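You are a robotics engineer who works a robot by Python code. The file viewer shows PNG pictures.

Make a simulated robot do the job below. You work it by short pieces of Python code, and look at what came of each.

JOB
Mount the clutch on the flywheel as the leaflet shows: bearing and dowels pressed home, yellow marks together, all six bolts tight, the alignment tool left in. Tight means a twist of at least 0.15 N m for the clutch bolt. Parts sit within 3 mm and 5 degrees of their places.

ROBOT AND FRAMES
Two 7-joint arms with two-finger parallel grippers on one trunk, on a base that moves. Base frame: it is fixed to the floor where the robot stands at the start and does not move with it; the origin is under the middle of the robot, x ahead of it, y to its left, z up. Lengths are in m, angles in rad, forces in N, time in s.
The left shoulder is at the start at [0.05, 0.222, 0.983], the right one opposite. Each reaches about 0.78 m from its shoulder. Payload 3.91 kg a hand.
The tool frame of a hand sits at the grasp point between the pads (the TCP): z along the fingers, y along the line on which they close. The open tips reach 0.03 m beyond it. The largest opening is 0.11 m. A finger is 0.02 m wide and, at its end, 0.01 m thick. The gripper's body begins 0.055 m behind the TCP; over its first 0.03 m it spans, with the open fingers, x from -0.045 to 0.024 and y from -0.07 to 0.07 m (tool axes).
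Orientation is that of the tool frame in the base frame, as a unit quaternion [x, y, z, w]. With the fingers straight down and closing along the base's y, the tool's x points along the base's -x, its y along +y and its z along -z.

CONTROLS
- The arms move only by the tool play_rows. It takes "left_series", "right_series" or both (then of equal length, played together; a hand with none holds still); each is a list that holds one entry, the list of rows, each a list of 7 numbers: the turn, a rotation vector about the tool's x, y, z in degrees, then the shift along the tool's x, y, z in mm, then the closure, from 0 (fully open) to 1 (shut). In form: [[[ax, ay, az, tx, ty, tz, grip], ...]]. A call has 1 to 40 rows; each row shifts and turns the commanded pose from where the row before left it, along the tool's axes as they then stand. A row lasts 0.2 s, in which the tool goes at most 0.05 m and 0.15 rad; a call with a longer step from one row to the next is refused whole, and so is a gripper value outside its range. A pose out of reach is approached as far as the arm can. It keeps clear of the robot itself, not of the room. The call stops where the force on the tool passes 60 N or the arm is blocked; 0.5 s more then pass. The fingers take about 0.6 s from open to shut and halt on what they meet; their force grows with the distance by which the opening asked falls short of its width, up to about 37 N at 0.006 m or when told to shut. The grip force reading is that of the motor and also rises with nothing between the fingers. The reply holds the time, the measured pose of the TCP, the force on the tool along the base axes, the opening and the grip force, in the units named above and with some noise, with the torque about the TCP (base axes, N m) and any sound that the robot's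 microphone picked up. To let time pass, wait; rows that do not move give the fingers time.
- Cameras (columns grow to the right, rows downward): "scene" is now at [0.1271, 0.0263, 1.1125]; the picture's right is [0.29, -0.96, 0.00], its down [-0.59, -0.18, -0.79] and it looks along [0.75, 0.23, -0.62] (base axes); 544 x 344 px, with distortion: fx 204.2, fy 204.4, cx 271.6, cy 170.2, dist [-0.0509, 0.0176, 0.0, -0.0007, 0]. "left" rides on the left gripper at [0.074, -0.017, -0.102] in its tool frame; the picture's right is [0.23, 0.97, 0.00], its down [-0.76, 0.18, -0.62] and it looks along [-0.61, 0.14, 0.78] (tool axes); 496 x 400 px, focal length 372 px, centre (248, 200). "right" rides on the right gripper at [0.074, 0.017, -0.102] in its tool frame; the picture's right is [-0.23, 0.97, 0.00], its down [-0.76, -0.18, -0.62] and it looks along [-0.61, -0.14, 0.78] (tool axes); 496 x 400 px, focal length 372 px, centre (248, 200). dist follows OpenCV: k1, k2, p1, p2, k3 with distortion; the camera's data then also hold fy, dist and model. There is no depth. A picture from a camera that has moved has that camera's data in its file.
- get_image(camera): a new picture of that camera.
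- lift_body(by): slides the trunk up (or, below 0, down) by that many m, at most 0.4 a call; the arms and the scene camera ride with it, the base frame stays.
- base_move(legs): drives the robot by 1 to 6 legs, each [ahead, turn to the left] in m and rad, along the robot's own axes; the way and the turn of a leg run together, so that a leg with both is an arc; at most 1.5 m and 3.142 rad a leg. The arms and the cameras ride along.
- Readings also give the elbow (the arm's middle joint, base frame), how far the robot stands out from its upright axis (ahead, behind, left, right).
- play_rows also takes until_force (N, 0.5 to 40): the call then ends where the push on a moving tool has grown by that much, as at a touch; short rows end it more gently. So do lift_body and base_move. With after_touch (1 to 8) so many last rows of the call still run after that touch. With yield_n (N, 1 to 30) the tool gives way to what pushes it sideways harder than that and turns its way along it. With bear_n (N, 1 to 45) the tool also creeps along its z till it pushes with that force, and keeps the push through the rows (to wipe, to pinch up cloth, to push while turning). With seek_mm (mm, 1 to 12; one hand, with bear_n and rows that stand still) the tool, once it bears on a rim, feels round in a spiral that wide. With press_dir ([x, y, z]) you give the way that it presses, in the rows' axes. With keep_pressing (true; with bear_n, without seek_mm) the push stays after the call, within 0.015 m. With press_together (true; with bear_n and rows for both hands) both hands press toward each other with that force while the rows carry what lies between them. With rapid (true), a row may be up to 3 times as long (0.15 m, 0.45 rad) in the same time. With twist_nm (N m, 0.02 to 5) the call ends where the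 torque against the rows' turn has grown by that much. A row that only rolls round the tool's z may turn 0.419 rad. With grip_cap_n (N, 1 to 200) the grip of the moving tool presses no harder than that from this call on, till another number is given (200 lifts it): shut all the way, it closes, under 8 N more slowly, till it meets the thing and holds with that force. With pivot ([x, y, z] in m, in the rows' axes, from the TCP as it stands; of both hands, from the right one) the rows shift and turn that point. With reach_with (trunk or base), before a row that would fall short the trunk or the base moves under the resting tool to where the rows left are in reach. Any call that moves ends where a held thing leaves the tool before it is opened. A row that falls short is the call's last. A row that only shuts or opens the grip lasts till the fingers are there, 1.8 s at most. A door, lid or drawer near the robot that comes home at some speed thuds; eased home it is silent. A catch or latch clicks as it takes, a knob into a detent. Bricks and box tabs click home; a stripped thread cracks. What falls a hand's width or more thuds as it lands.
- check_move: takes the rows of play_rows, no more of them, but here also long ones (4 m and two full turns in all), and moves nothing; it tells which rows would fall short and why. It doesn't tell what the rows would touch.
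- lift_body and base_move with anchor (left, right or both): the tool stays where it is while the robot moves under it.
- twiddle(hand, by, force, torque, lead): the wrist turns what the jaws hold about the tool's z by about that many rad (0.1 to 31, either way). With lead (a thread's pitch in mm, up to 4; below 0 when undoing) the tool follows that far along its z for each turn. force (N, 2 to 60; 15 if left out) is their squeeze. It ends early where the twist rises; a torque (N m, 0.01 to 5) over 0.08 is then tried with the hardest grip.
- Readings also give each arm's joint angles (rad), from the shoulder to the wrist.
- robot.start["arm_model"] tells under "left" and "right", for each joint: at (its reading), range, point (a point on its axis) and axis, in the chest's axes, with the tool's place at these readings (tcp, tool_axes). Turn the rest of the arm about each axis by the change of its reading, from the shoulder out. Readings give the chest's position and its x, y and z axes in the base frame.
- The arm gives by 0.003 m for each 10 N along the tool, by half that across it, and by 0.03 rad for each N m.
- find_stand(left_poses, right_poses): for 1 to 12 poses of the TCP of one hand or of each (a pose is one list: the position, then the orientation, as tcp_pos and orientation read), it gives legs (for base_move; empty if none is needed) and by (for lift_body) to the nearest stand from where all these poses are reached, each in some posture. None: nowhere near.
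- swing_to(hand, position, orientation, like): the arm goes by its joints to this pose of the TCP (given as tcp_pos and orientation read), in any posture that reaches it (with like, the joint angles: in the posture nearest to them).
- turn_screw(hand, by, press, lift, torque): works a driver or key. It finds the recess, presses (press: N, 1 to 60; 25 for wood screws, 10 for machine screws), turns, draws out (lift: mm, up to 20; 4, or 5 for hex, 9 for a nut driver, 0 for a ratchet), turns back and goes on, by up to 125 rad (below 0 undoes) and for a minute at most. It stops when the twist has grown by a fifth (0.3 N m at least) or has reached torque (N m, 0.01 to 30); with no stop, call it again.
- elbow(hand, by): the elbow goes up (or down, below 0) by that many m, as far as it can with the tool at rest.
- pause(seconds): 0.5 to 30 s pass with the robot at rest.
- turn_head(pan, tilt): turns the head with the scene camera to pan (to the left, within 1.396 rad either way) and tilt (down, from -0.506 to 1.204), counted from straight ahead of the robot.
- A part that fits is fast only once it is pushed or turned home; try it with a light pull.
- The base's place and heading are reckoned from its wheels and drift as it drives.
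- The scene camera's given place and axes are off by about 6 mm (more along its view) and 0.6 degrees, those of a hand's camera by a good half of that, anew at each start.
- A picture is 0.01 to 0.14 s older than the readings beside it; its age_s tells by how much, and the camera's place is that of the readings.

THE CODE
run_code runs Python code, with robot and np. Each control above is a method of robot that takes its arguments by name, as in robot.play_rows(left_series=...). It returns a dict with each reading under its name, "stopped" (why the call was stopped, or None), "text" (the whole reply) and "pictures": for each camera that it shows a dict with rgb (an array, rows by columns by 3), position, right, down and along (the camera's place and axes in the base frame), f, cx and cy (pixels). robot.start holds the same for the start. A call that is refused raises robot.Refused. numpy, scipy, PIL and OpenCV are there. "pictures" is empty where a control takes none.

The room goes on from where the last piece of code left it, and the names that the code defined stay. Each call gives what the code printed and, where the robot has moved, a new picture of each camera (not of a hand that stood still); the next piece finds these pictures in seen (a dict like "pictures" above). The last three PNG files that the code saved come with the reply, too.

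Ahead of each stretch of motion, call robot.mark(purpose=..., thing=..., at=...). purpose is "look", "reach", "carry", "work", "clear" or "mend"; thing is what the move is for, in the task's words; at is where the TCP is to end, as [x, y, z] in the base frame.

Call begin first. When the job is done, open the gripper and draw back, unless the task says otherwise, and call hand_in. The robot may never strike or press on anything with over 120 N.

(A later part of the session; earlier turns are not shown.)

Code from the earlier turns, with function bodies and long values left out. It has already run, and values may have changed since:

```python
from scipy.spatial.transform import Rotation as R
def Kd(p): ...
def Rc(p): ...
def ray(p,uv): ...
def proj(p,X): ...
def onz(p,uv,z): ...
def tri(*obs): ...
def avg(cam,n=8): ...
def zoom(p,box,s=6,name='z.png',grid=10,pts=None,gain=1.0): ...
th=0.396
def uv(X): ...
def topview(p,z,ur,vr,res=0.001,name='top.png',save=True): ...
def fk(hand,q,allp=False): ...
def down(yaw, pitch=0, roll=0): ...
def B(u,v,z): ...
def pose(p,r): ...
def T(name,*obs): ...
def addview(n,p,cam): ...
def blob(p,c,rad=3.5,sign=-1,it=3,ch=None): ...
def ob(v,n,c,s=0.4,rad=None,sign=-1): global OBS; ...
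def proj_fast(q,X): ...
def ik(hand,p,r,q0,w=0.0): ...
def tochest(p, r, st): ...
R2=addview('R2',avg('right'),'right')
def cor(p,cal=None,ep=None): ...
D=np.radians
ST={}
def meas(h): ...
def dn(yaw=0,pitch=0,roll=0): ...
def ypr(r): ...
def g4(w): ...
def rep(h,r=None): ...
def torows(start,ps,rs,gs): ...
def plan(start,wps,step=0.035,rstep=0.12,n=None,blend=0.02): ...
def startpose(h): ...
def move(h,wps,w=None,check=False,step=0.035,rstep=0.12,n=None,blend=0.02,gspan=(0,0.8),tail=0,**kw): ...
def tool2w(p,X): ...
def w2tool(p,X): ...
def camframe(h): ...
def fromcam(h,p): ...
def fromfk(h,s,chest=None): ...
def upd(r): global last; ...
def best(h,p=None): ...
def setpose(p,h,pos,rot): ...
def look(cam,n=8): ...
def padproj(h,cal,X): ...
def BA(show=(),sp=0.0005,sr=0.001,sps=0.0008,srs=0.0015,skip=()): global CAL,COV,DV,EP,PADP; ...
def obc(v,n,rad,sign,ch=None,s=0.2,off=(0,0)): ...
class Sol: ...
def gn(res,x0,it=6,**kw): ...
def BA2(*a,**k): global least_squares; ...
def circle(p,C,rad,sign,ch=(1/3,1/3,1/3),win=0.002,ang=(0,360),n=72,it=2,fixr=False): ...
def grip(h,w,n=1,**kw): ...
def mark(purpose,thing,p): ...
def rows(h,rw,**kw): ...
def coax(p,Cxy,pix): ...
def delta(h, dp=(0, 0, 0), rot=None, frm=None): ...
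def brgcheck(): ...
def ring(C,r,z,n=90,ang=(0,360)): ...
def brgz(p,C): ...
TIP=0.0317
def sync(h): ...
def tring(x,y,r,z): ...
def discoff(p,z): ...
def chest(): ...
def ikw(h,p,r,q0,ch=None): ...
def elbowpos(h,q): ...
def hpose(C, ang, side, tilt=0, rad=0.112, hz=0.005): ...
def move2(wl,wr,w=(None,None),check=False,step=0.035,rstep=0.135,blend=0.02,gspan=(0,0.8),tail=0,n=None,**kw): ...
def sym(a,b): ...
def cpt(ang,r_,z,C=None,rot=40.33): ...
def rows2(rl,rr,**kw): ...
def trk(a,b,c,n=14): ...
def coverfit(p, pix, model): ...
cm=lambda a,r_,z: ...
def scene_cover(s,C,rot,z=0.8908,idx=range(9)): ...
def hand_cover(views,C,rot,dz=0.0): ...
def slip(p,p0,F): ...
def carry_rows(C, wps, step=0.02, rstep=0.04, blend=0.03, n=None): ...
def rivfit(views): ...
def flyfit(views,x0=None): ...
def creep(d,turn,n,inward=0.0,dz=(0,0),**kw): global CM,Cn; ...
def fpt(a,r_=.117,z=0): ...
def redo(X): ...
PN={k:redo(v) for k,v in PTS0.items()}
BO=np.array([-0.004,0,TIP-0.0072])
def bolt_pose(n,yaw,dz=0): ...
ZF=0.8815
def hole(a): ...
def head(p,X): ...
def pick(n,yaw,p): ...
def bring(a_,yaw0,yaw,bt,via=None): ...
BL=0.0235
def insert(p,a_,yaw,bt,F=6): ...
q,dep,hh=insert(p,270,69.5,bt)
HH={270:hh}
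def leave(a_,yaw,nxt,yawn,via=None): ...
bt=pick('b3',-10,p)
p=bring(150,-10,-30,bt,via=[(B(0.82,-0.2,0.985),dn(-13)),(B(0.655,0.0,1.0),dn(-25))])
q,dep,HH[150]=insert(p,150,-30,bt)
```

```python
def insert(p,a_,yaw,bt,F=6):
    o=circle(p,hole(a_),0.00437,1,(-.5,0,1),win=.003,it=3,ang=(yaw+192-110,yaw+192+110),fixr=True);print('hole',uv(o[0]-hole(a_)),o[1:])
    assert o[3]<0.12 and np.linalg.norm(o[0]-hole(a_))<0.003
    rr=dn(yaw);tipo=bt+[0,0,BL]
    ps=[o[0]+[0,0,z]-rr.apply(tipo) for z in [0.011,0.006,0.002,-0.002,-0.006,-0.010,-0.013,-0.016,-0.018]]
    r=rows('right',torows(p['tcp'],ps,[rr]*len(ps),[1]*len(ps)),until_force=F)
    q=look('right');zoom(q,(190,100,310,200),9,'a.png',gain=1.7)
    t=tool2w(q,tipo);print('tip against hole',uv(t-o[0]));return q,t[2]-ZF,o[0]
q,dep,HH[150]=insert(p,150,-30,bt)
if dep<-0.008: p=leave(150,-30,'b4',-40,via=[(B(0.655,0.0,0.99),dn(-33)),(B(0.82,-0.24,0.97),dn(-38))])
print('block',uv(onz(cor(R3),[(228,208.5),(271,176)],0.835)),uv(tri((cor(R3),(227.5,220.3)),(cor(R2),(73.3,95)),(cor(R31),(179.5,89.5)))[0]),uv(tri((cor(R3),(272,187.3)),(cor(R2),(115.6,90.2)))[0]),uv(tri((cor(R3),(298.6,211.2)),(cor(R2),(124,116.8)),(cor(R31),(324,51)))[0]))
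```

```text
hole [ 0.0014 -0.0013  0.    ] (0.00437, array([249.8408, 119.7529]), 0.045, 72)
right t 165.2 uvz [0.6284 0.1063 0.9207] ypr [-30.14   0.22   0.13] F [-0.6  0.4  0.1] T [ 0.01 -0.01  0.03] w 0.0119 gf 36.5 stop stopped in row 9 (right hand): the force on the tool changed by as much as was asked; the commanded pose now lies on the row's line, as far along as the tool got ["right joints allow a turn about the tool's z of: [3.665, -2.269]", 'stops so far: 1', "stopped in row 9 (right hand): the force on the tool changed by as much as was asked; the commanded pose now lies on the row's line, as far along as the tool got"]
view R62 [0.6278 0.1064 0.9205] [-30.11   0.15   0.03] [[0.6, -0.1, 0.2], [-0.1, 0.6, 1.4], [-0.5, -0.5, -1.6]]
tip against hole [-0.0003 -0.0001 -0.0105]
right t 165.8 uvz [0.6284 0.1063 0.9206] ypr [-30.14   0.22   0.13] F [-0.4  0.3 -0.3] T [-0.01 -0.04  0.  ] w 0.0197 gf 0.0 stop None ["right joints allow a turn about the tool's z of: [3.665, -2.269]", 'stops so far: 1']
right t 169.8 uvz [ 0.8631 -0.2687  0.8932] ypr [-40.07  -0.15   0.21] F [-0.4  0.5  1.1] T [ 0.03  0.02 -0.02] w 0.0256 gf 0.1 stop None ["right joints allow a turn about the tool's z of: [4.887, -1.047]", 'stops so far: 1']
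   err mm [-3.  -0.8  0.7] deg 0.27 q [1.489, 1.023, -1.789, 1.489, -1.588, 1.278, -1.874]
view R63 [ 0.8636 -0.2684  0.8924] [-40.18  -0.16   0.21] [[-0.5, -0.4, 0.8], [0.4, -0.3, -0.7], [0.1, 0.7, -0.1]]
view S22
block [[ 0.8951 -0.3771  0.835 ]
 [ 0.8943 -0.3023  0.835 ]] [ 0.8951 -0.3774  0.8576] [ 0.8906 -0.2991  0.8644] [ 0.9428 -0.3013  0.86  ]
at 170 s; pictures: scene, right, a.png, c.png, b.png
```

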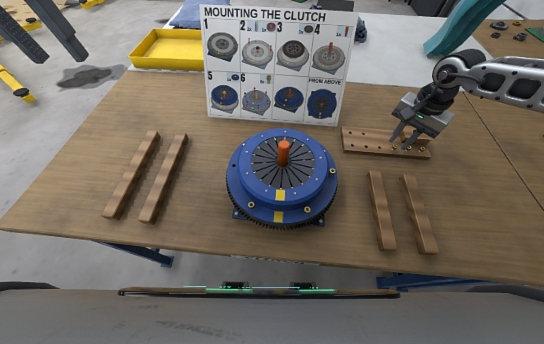

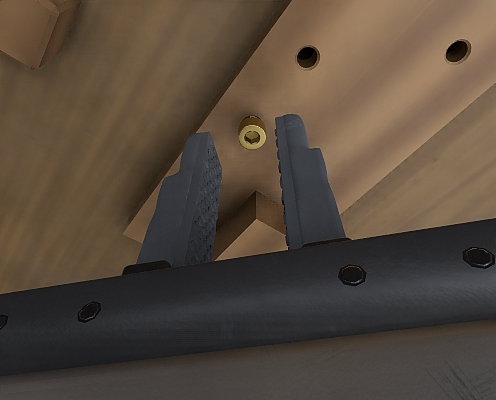

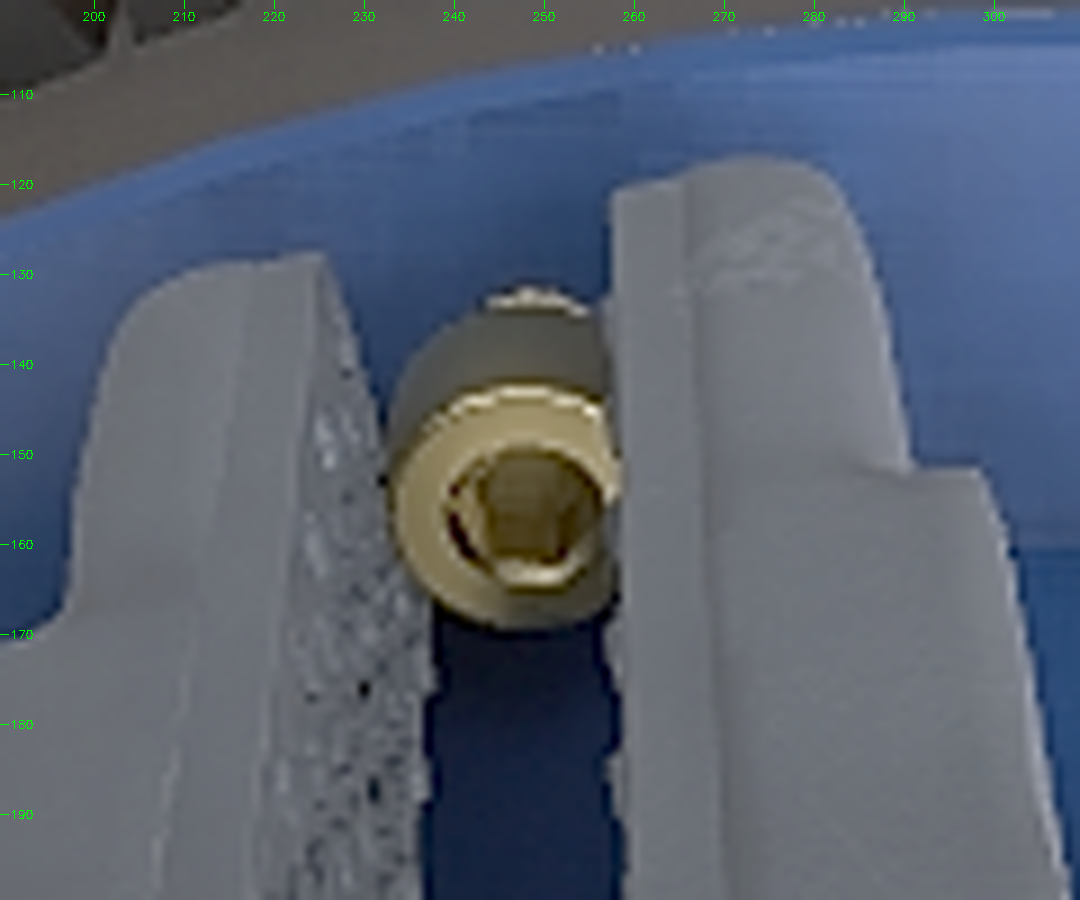

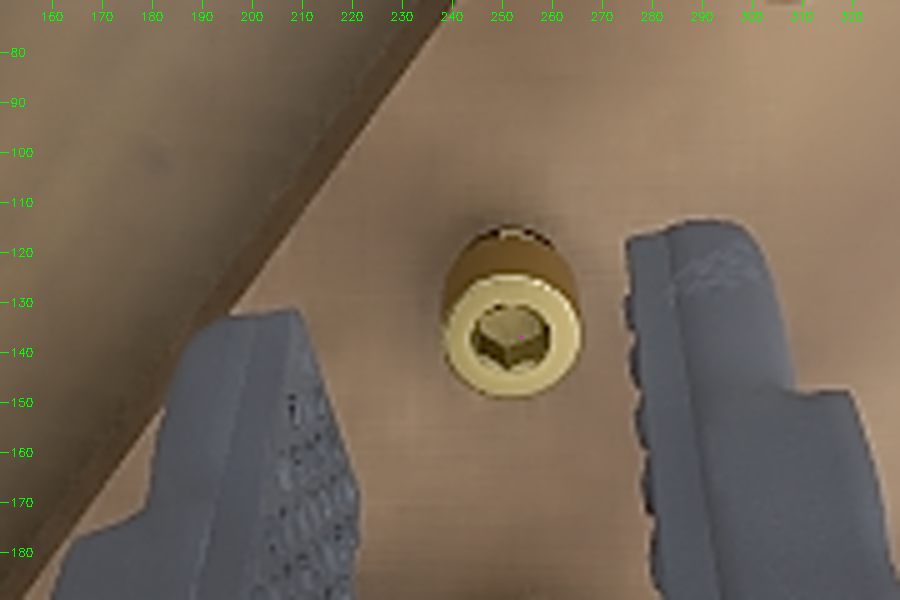

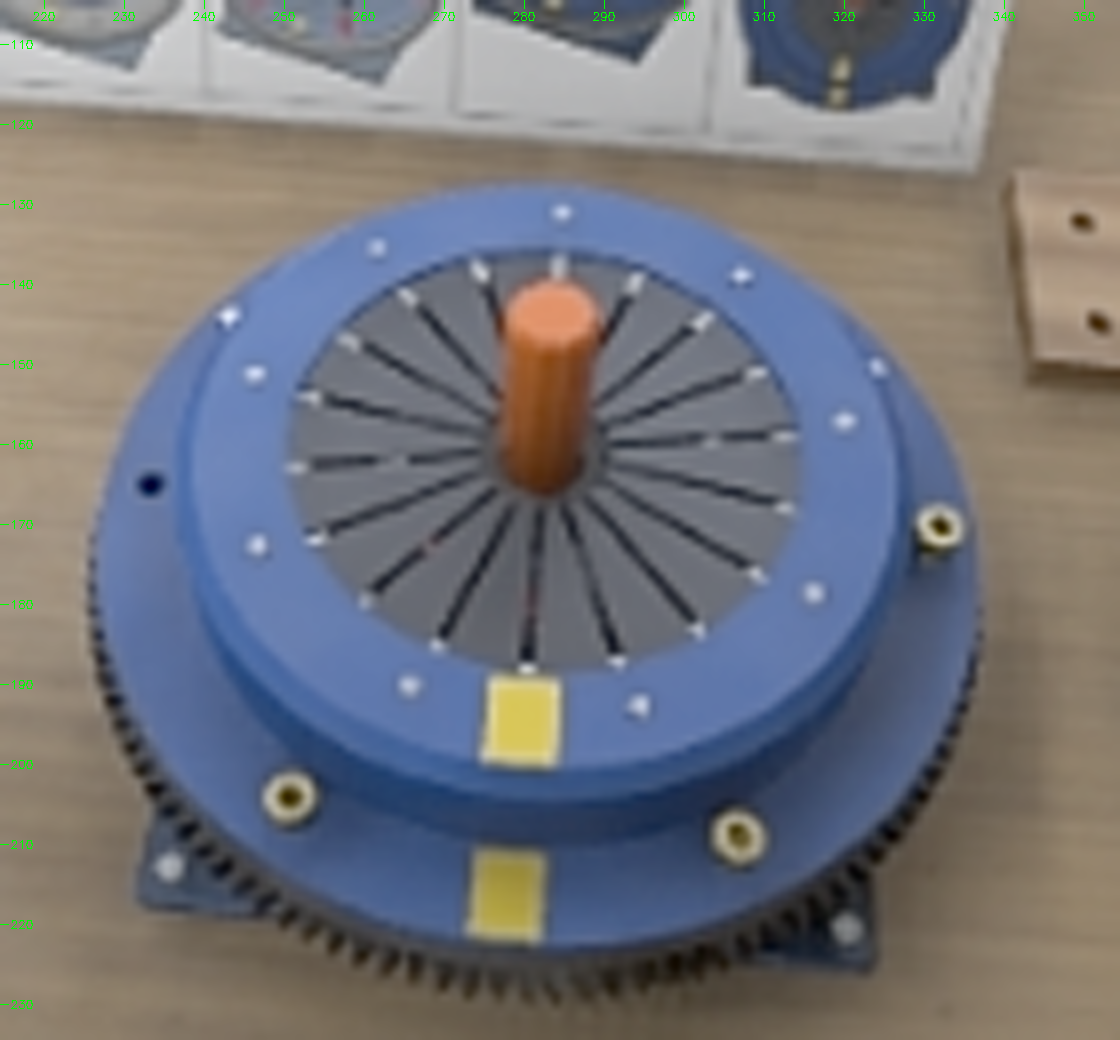

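```python
bt=pick('b4',-40,p)
p=bring(90,-40,-90,bt,via=[(B(0.85,-0.22,0.985),dn(-48)),(B(0.81,0.09,1.0),dn(-80))])
q,dep,HH[90]=insert(p,90,-90,bt)
if dep<-0.008: p=leave(90,-90,'b5',-170,via=[(B(0.81,0.09,0.99),dn(-108)),(B(0.86,-0.27,0.965),dn(-165))])
```

```text
b4 [-0.0007 -0.0005  0.    ] (np.float64(0.006229225803740692), array([251.9784, 136.7969]), 0.05, 72)
right t 171.0 uvz [ 0.8667 -0.269   0.8708] ypr [-40.18   0.26  -0.19] F [-0.   0.4  0.4] T [-0.03  0.01 -0.01] w 0.0227 gf 0.1 stop None ["right joints allow a turn about the tool's z of: [4.887, -1.047]", 'stops so far: 1']
   err mm [ 1.3 -0.6  0.3] deg 0.37 q [1.445, 0.995, -1.799, 1.449, -1.607, 1.232, -1.878]
right t 171.8 uvz [ 0.8667 -0.269   0.8706] ypr [-40.18   0.26  -0.19] F [ 0.6 -0.7 -0.1] T [-0.02  0.01  0.04] w 0.012 gf 36.8 stop None ["right joints allow a turn about the tool's z of: [4.887, -1.047]", 'stops so far: 1']
view R64 [ 0.8664 -0.2684  0.8703] [-40.17   0.22  -0.12] [[0.3, -0.6, 0.3], [-0.3, 0.2, -0.1], [-0.0, 0.4, -0.2]]
in hand [-0.004   0.      0.0243] (np.float64(0.006212624577231544), array([249.0267, 160.2193]), 0.109, 61)
right t 176.0 uvz [0.7312 0.1703 0.947 ] ypr [-89.53  -0.1   -0.06] F [-0.6  0.3 -0.2] T [-0.01  0.04 -0.02] w 0.012 gf 37.0 stop None ["right joints allow a turn about the tool's z of: [2.967, -2.967]", 'stops so far: 1']
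   err mm [0.6 1.  1.2] deg 0.48 q [1.606, -0.04, -1.759, 1.478, -1.515, 1.382, 0.023]
view R65 [0.7305 0.1703 0.9475] [-89.54  -0.18  -0.12] [[0.7, 0.0, -0.5], [-0.7, -0.4, 0.4], [-0.1, 0.4, 0.1]]
hole [ 0.0002 -0.0007  0.    ] (0.00437, array([251.0649, 118.5503]), 0.045, 72)
right t 178.3 uvz [0.7312 0.1683 0.9194] ypr [-90.01  -0.03  -0.16] F [ 0.7 -1.1  0.3] T [ 0.   -0.04 -0.03] w 0.012 gf 37.3 stop stopped in row 8 (right hand): the force on the tool changed by as much as was asked; the commanded pose now lies on the row's line, as far along as the tool got ["right joints allow a turn about the tool's z of: [2.967, -2.967]", 'stops so far: 1', "stopped in row 8 (right hand): the force on the tool changed by as much as was asked; the commanded pose now lies on the row's line, as far along as the tool got"]
view R66 [0.7312 0.1682 0.919 ] [-90.04  -0.15  -0.09] [[-0.0, 0.0, 0.4], [0.4, -0.4, -0.3], [-0.4, 0.3, -0.1]]
tip against hole [ 0.0004 -0.0003 -0.0103]
right t 178.8 uvz [0.7298 0.1684 0.9194] ypr [-90.42  -0.1   -0.06] F [-0.1 -0.3 -0.6] T [ 0.    0.01 -0.02] w 0.02 gf 0.0 stop None ["right joints allow a turn about the tool's z of: [2.967, -2.967]", 'stops so far: 1']
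right t 183.2 uvz [ 0.8768 -0.3123  0.893 ] ypr [-169.92   -0.05    0.25] F [ 0.9  0.1 -0.4] T [ 0.01 -0.04  0.01] w 0.0259 gf 0.0 stop None ["right joints allow a turn about the tool's z of: [2.793, -3.142]", 'stops so far: 1']
   err mm [ 3.3 -2.5  0.5] deg 0.27 q [1.538, 1.038, -1.864, 1.37, -1.527, 1.25, 0.244]
view R67 [ 0.8762 -0.3114  0.8934] [-169.86   -0.19    0.28] [[0.6, -0.9, -0.4], [-0.4, -0.5, 0.2], [-0.2, 1.3, 0.1]]
view S23
at 183 s; pictures: scene, right, a.png, c.png, b.png
```

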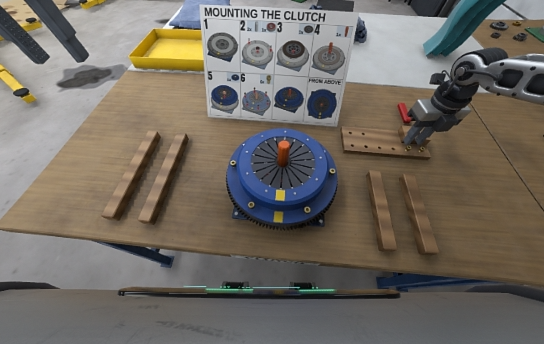

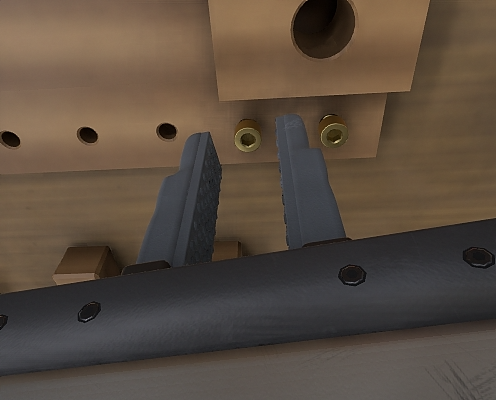

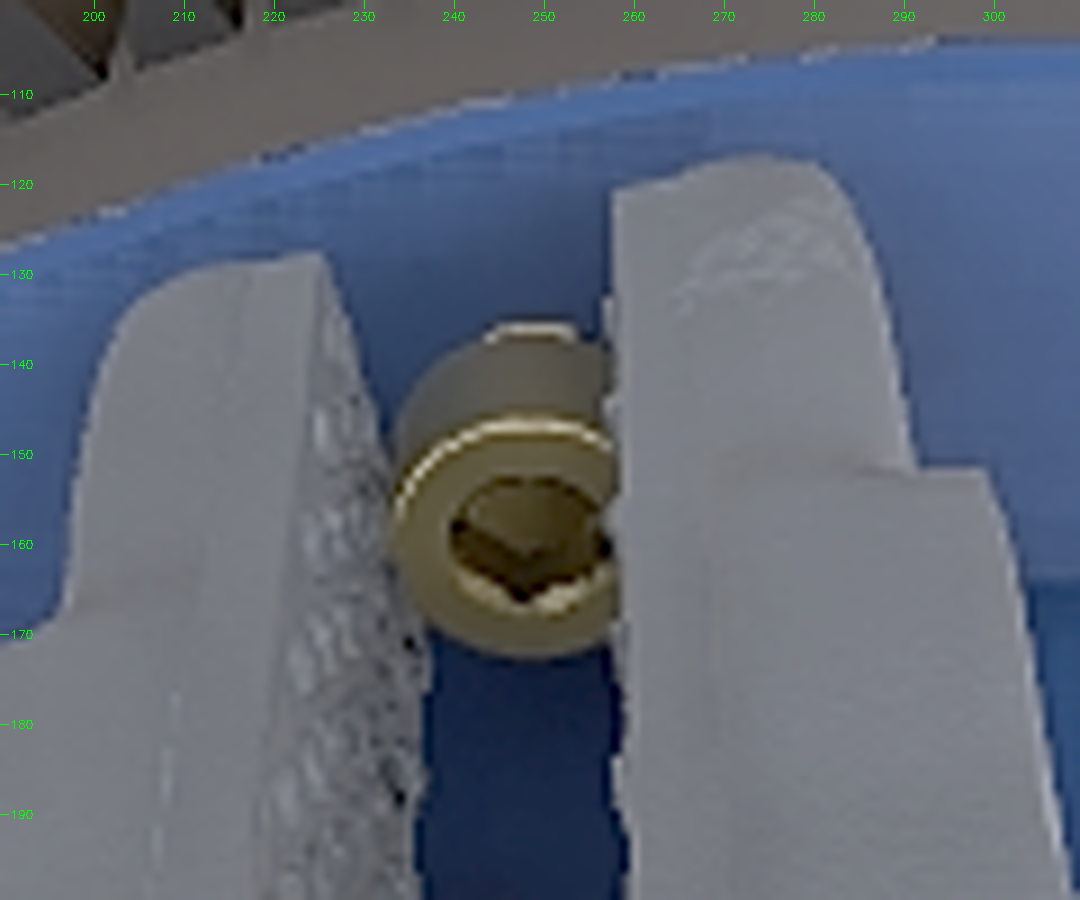

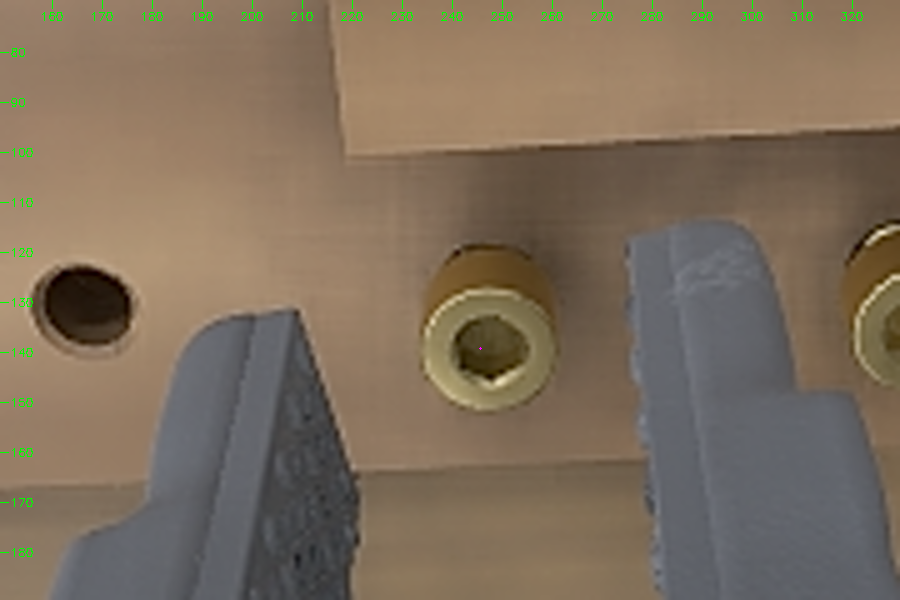

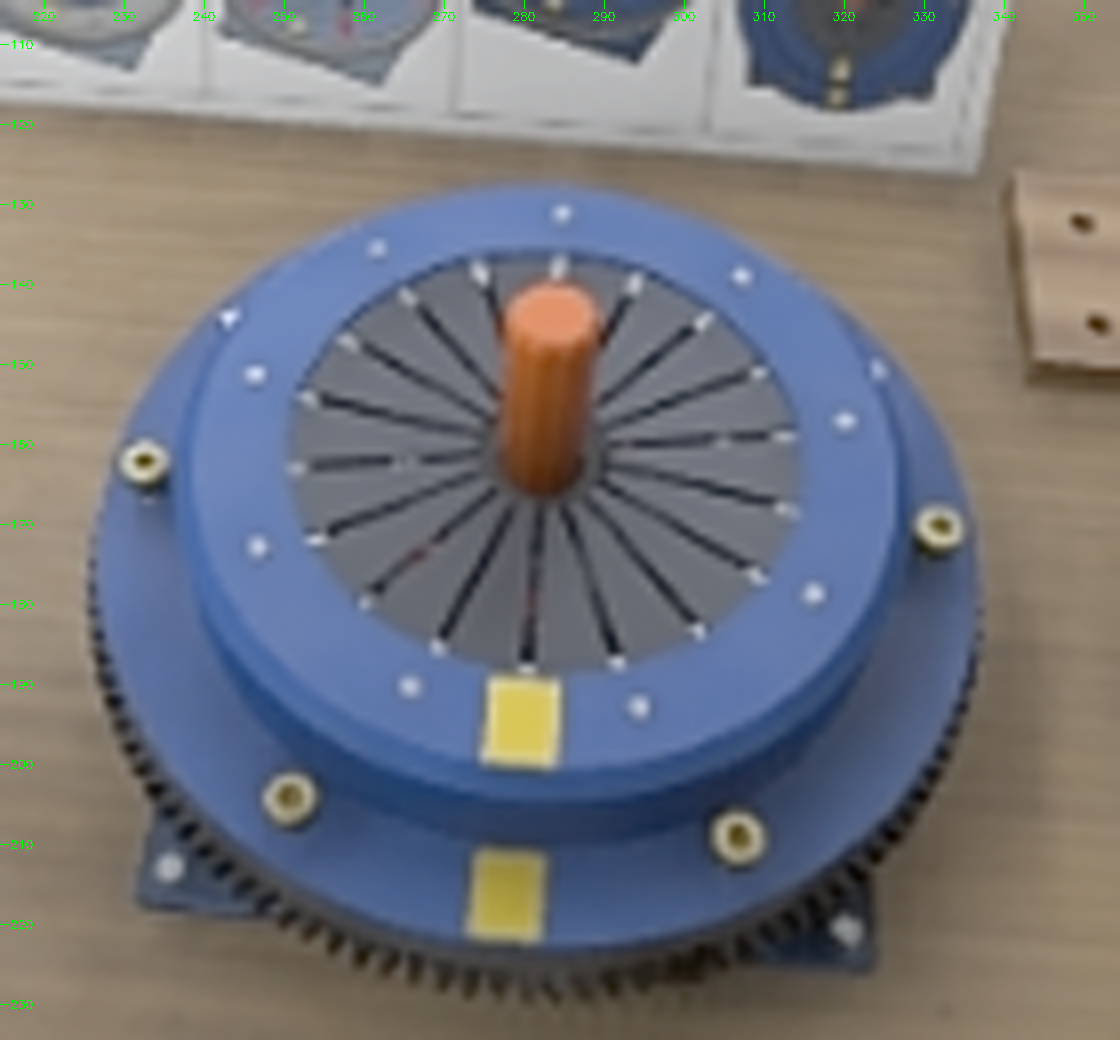

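```python
print(uv(onz(cor(p),[(218.5,100.3),(410,91)],0.86)))
BO[0]=-0.0035
bt=pick('b5',-172,p)
p=bring(30,-172,-150,bt,via=[(B(0.865,-0.25,0.975),dn(-167))])
q,dep,HH[30]=insert(p,30,-150,bt)
if dep<-0.008: p=leave(30,-150,'b6',-187,via=[(B(0.865,-0.30,0.96),dn(-183))])
```

```text
[[ 0.8951 -0.3013  0.86  ]
 [ 0.8953 -0.376   0.86  ]]
b5 [-0.0002 -0.0007  0.    ] (np.float64(0.0063111406579778), array([247.1111, 139.353 ]), 0.097, 72)
right t 184.3 uvz [ 0.8729 -0.3103  0.8718] ypr [-171.73    0.33   -0.09] F [ 0.3 -0.   0.7] T [0.   0.   0.02] w 0.0231 gf 0.0 stop None ["right joints allow a turn about the tool's z of: [2.618, -3.142]", 'stops so far: 1']
   err mm [0.1 0.4 1.3] deg 0.44 q [1.491, 1.026, -1.868, 1.353, -1.525, 1.208, 0.271]
right t 185.1 uvz [ 0.8704 -0.3102  0.8726] ypr [-172.2     0.41   -0.23] F [-0.8  0.1 -0.3] T [ 0.01 -0.   -0.01] w 0.0115 gf 36.7 stop None ["right joints allow a turn about the tool's z of: [2.618, -3.142]", 'stops so far: 1']
view R68 [ 0.8711 -0.311   0.8721] [-172.24    0.31   -0.24] [[-0.8, 0.8, 0.5], [0.4, -1.8, 0.0], [0.4, 1.0, -0.6]]
in hand [-0.003  -0.0002  0.026 ] (np.float64(0.006314240818713767), array([247.9078, 155.964 ]), 0.121, 60)
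right t 188.9 uvz [0.8339 0.1103 0.9456] ypr [-149.46   -0.05   -0.1 ] F [ 0.5 -0.7 -0.1] T [ 0.01 -0.05 -0.01] w 0.0115 gf 37.4 stop None ["right joints allow a turn about the tool's z of: [2.269, -3.665]", 'stops so far: 1']
   err mm [-1.2  1.3 -1.9] deg 0.56 q [1.593, 0.091, -1.763, 1.262, -1.491, 1.395, 0.723]
view R69 [0.8329 0.1104 0.9455] [-149.54   -0.11   -0.08] [[1.0, -0.1, 0.1], [0.0, 0.2, -0.5], [-1.1, -0.0, 0.5]]
hole [-0.0001 -0.002   0.    ] (0.00437, array([256.5218, 113.6259]), 0.048, 72)
right t 191.1 uvz [0.8351 0.1084 0.9205] ypr [-150.07    0.05    0.1 ] F [0.4 2.5 0. ] T [ 0.03 -0.05 -0.03] w 0.0115 gf 36.8 stop stopped in row 9 (right hand): the force on the tool changed by as much as was asked; the commanded pose now lies on the row's line, as far along as the tool got ["right joints allow a turn about the tool's z of: [2.269, -3.665]", 'stops so far: 1', "stopped in row 9 (right hand): the force on the tool changed by as much as was asked; the commanded pose now lies on the row's line, as far along as the tool got"]
view R70 [0.8346 0.1079 0.9213] [-150.02   -0.03    0.12] [[0.5, 0.4, -0.8], [0.0, -0.2, 0.7], [-0.6, -0.2, 0.2]]
tip against hole [-0.0003  0.0008 -0.0097]
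right t 191.8 uvz [0.8337 0.1055 0.9224] ypr [-150.07    0.05    0.1 ] F [ 0.1 -0.5 -0.3] T [-0.01  0.01 -0.02] w 0.0206 gf 0.0 stop None ["right joints allow a turn about the tool's z of: [2.269, -3.665]", 'stops so far: 1']
right t 195.8 uvz [ 0.8729 -0.3493  0.892 ] ypr [173.18   0.13   0.1 ] F [ 0.  -0.2 -0.6] T [ 0.    0.   -0.03] w 0.0265 gf 0.1 stop None ["right joints allow a turn about the tool's z of: [2.443, -3.316]", 'stops so far: 1']
   err mm [-0.6  1.6 -0.5] deg 0.24 q [1.531, 1.093, -1.855, 1.312, -1.506, 1.258, 0.426]
view R71 [ 0.8722 -0.3505  0.8925] [173.1   -0.01   0.09] [[0.7, 1.2, -0.5], [-0.9, -1.1, 0.3], [0.2, -0.1, 0.2]]
view S24
at 196 s; pictures: scene, right, a.png, c.png, b.png
```

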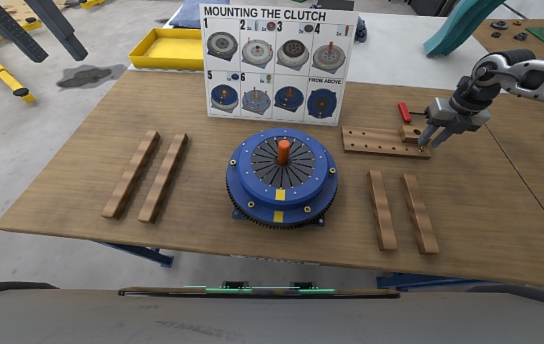

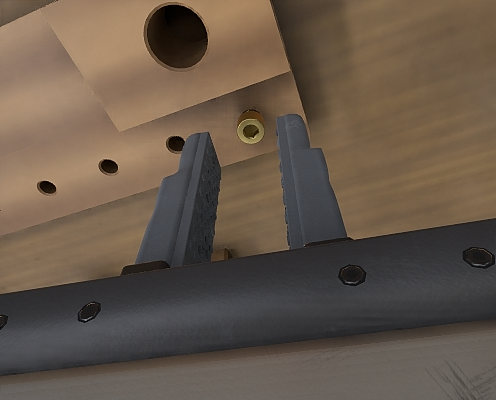

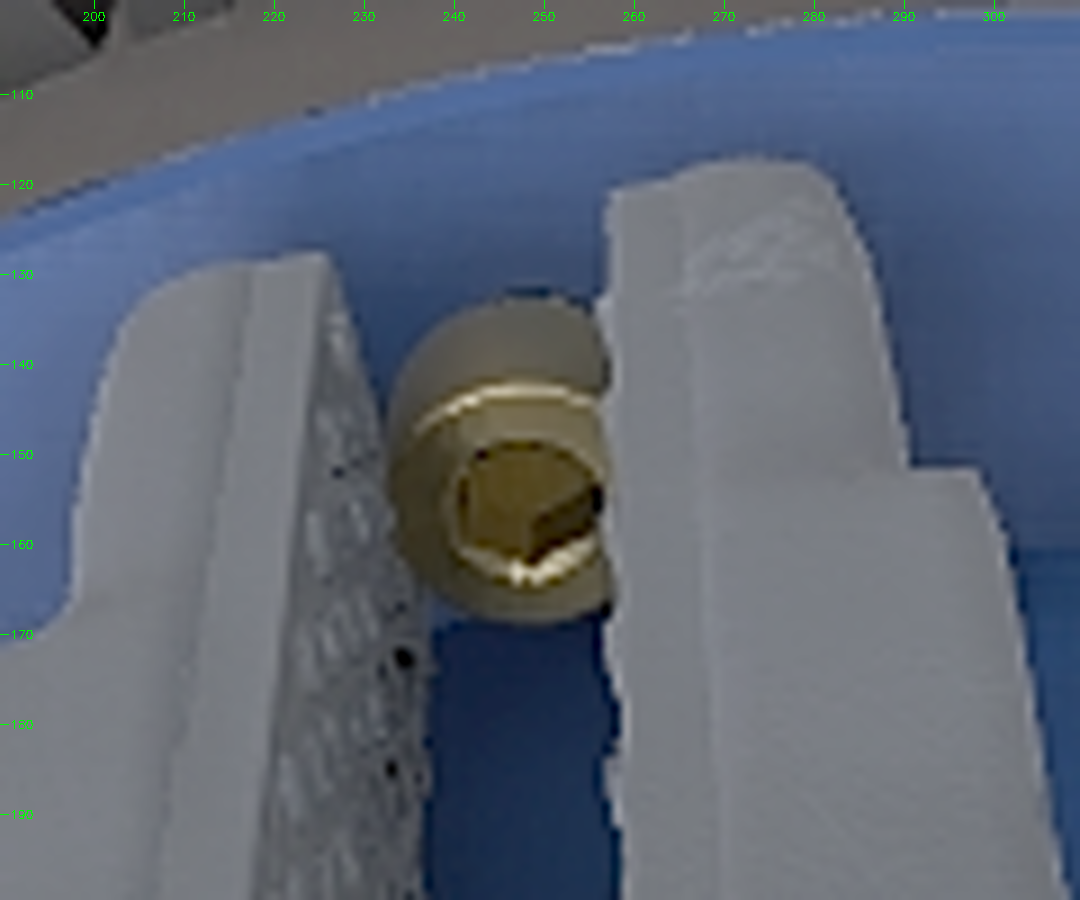

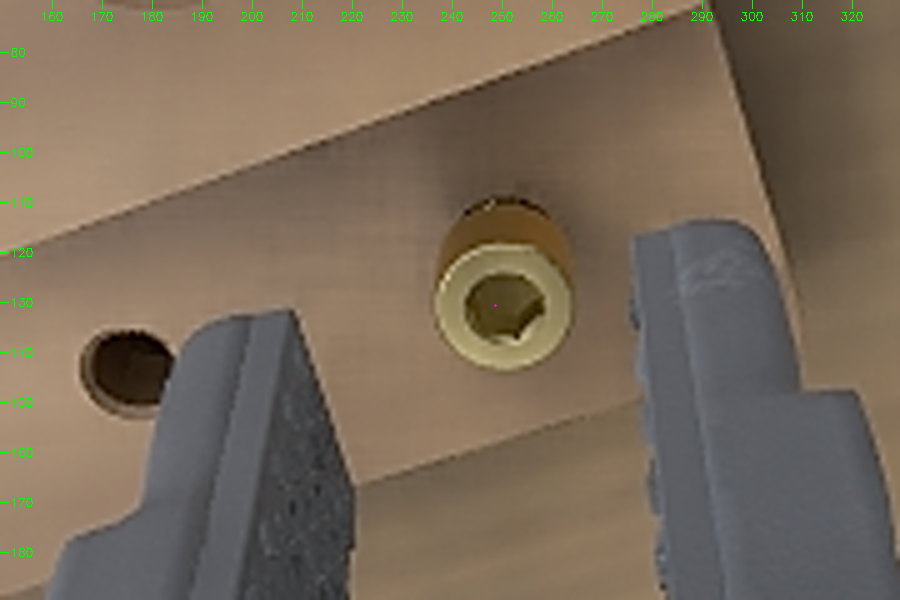

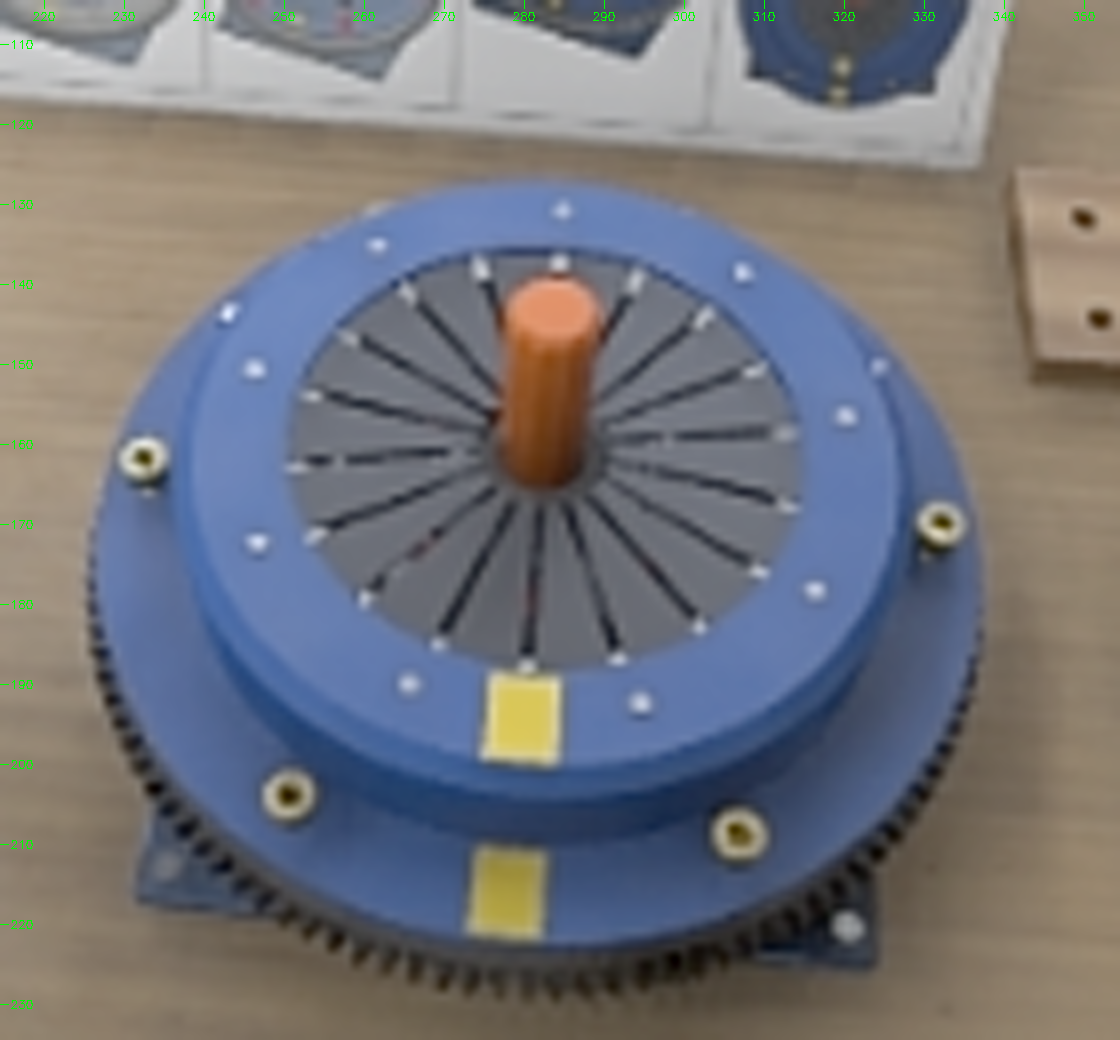

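```python
bt=pick('b6',-187,p)
p=bring(330,-187,-210,bt,via=[(B(0.865,-0.29,0.975),dn(-192))])
q,dep,HH[330]=insert(p,330,-210,bt)
zoom(S24,(388,95,450,130),18,'b.png',gain=1.4,grid=5)
zoom(R31,(230,120,410,265),7,'c.png',gain=1.4)
```

```text
b6 [-0.0004 -0.0006  0.    ] (np.float64(0.006261402758841076), array([250.1335, 130.9539]), 0.113, 72)
right t 197.1 uvz [ 0.8736 -0.3504  0.8704] ypr [172.6  -0.    0. ] F [ 0.2 -0.7 -0.5] T [-0.05  0.04  0.  ] w 0.0234 gf 0.0 stop None ["right joints allow a turn about the tool's z of: [2.618, -3.316]", 'stops so far: 1']
   err mm [ 0.6  1.1 -0.1] deg 0.4 q [1.48, 1.068, -1.859, 1.272, -1.504, 1.208, 0.421]
right t 197.8 uvz [ 0.8737 -0.3503  0.8702] ypr [172.6  -0.    0. ] F [-0.6  0.1 -1.1] T [-0.01 -0.04  0.  ] w 0.0115 gf 36.8 stop None ["right joints allow a turn about the tool's z of: [2.618, -3.316]", 'stops so far: 1']
view R72 [ 0.8734 -0.3514  0.8704] [172.59   0.05   0.13] [[0.3, 1.1, -0.2], [0.2, -1.1, 0.9], [-0.5, 0.1, -0.7]]
in hand [-0.0044 -0.0002  0.0244] (np.float64(0.006388749967101126), array([248.7404, 160.8606]), 0.086, 59)
right t 201.2 uvz [ 0.8364 -0.0107  0.9462] ypr [150.43  -0.11  -0.01] F [ 0.   0.  -0.5] T [-0.01  0.02 -0.02] w 0.0115 gf 37.3 stop None ["right joints allow a turn about the tool's z of: [1.222, -4.712]", 'stops so far: 1']
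   err mm [-0.7  0.8  0.3] deg 0.44 q [1.63, 0.471, -1.799, 1.574, -1.52, 1.37, 1.702]
view R73 [ 0.8365 -0.0109  0.9458] [150.4   -0.16   0.03] [[-0.1, 0.2, 0.4], [-0.2, -0.7, -0.1], [0.3, 0.5, -0.3]]
hole [-0.0003 -0.0002  0.    ] (0.00437, array([250.2085, 116.5854]), 0.044, 72)
right t 203.5 uvz [ 0.8359 -0.0132  0.9191] ypr [149.97  -0.12   0.11] F [0.  0.3 0.5] T [-0.02 -0.    0.  ] w 0.0115 gf 37.3 stop stopped in row 9 (right hand): the force on the tool changed by as much as was asked; the commanded pose now lies on the row's line, as far along as the tool got ["right joints allow a turn about the tool's z of: [1.222, -4.712]", 'stops so far: 1', "stopped in row 9 (right hand): the force on the tool changed by as much as was asked; the commanded pose now lies on the row's line, as far along as the tool got"]
view R74 [ 0.8366 -0.0121  0.9195] [149.91  -0.18   0.06] [[-0.7, -1.1, -0.4], [-0.2, 0.3, 0.4], [0.9, 0.8, -0.0]]
tip against hole [ 0.0001 -0.0004 -0.0099]
at 203 s; pictures: scene, right, a.png, b.png, c.png
```

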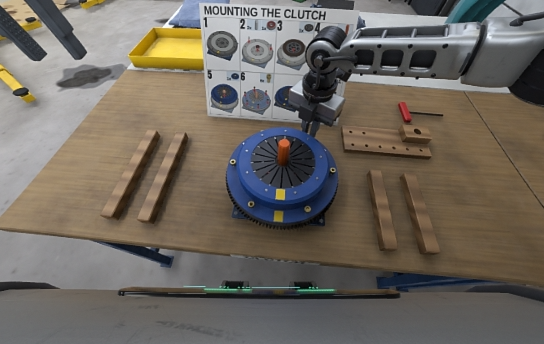

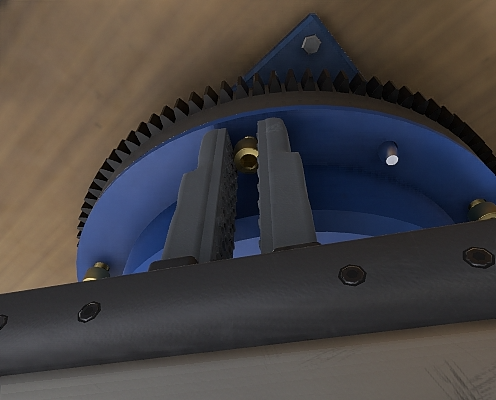

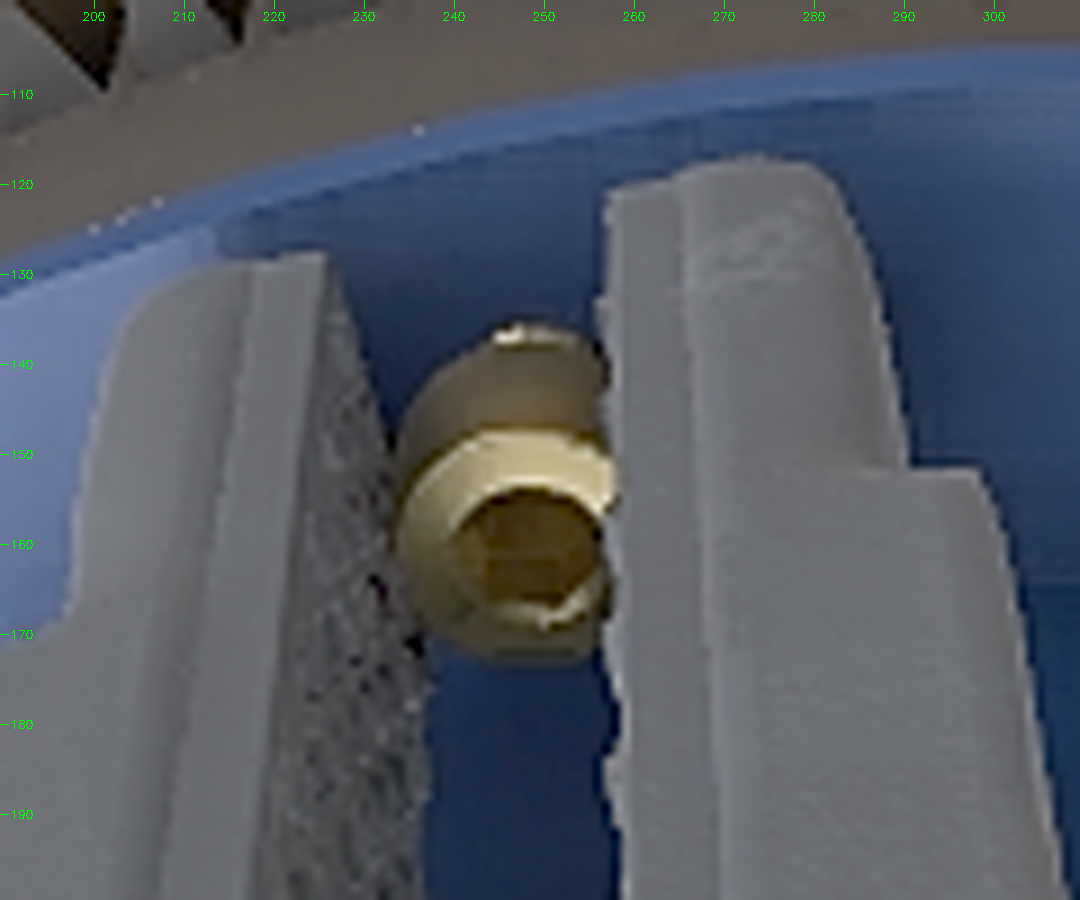

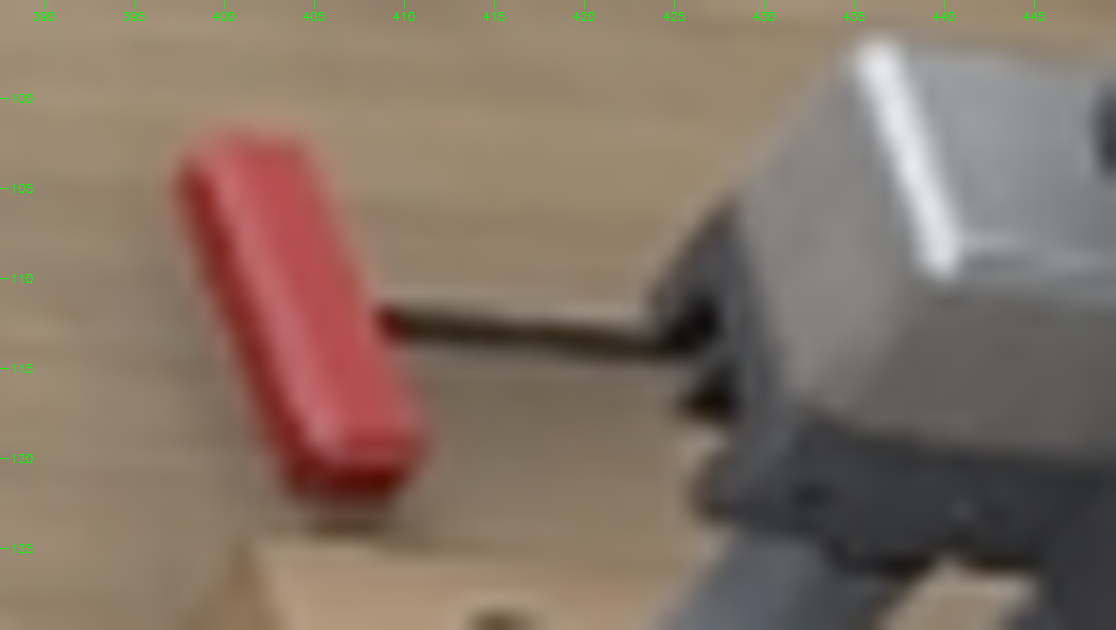

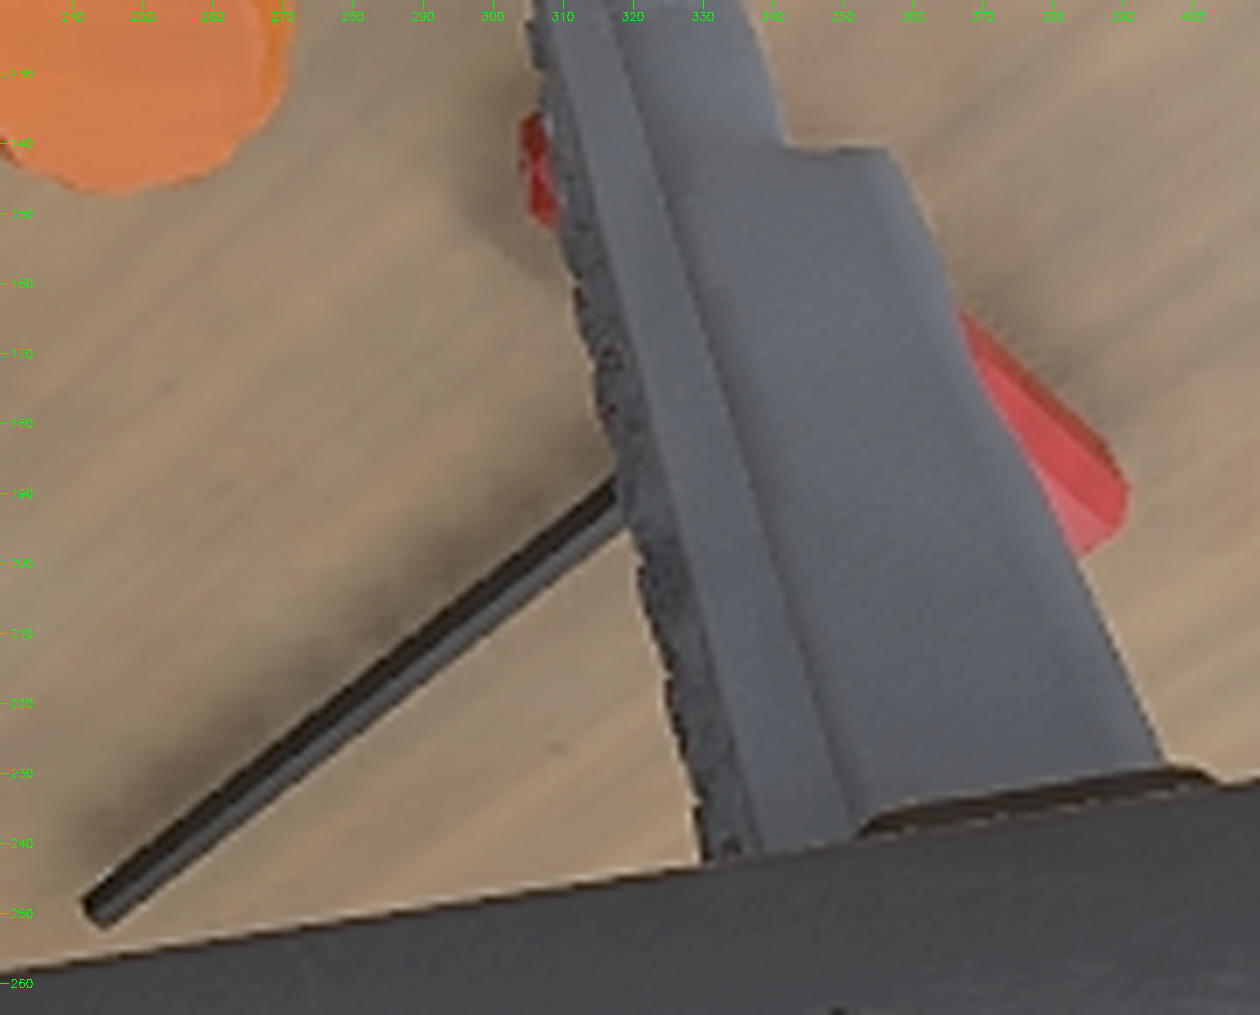

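```python
print(uv(onz(cor(S24),[(400.5,102.3),(404,102.6),(406.3,118.6),(410,118.8)],0.836)))
print(uv(onz(cor(R2),[(109,140),(115,139),(129,174)],0.836)),uv(onz(cor(R31),[(243,250.5),(319,191)],0.827)))
K0=B(1.038,-0.351,0.827)
PHI=35
# key frame: x along the handle (far end), y against the shaft, z = the face that lies up
RK0=R.from_euler('z',th+D(0.45))
rg=R.from_euler('z',th).inv()*dn(-180,-PHI)
tg=np.array([-0.027,0,0.0])-rg.apply([0,0,TIP])
def rpose(K,RK,back=0): return K+RK.apply(tg-rg.apply([0,0,back])),RK*rg
RKH=R.from_euler('z',th)*R.from_euler('x',90,degrees=True);KH=B(0.72,0.03,1.15)
q=np.array(ST['right_joint angles'])
for n,P in [('hover',rpose(K0,RK0,0.06)),('grip',rpose(K0,RK0))]+[('via%d'%i,rpose((K0+[0,0,.12])*(1-t)+KH*t,R.from_euler('z',th)*R.from_euler('x',90*t,degrees=True))) for i,t in enumerate([0,.25,.5,.75,1])]:
    q,e=ikw('right',*P,q);print(n,uv(P[0]),np.round(q,2),round(e,3),elbowpos('right',q))
q=np.array(ST['left_joint angles'])
for n,P in [('hand',KH+[0,0,.01])]+[(a_,hole(a_)+[0,0,0.145]) for a_ in [30,210,90,270,150,330]]:
    q,e=ikw('left',P,dn(180),q);print(n,np.round(q,2),round(e,3))
```

```text
[[ 1.079  -0.3433  0.836 ]
 [ 1.079  -0.3555  0.836 ]
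 [ 0.9982 -0.3422  0.836 ]
 [ 0.9988 -0.3545  0.836 ]]
[[ 0.997  -0.3557  0.836 ]
 [ 0.996  -0.3434  0.836 ]
 [ 1.0787 -0.3409  0.836 ]] [[ 1.0419 -0.4829  0.827 ]
 [ 1.0415 -0.3838  0.827 ]]
hover [ 0.9584 -0.3516  0.9021] [ 1.54  1.14 -1.95  1.4  -1.84  0.61  0.54] 0.0 [ 0.592  -0.4212  1.1686]
grip [ 0.9928 -0.3514  0.853 ] [ 1.39  0.97 -1.91  1.11 -1.69  0.5   0.4 ] 0.0 [ 0.6297 -0.3885  1.1404]
via0 [ 0.9928 -0.351   0.973 ] [ 1.64  1.08 -1.86  1.29 -1.7   0.79  0.4 ] 0.0 [ 0.6073 -0.4107  1.1857]
via1 [ 0.9133 -0.2657  1.0217] [ 1.71  1.33 -1.78  1.75 -1.56  0.78  0.64] 0.0 [ 0.5438 -0.4471  1.1887]
via2 [ 0.8338 -0.1789  1.0669] [ 1.73  1.5  -1.75  2.13 -1.47  0.6   0.92] 0.0 [ 0.4948 -0.463   1.1831]
via3 [ 0.7543 -0.0892  1.1092] [ 1.71  1.57 -1.77  2.49 -1.91  0.3   1.65] 0.0 [ 0.4763 -0.4667  1.1793]
via4 [0.6748 0.004  1.15  ] [ 1.08  1.27 -1.3   2.49 -0.73 -0.15  0.48] 0.64 [ 0.5493 -0.4411  1.1351]
hand [ 2.18  0.11 -1.69  1.56 -0.97  1.54  1.32] 0.0
30 [ 1.89  0.2  -1.92  1.39 -1.2   1.37  1.  ] 0.0
210 [ 1.98 -0.04 -1.75  1.9  -1.23  1.27  1.75] 0.0
90 [ 1.96  0.53 -1.89  1.95 -1.3   1.35  1.25] 0.0
270 [ 1.88 -0.23 -1.78  1.33 -1.21  1.38  1.4 ] 0.0
150 [ 2.01  0.37 -1.81  2.22 -1.28  1.27  1.67] 0.0
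330 [ 1.8  -0.15 -1.8   1.04 -1.24  1.46  1.06] 0.0
at 203 s; pictures: none, as the robot has not moved
```

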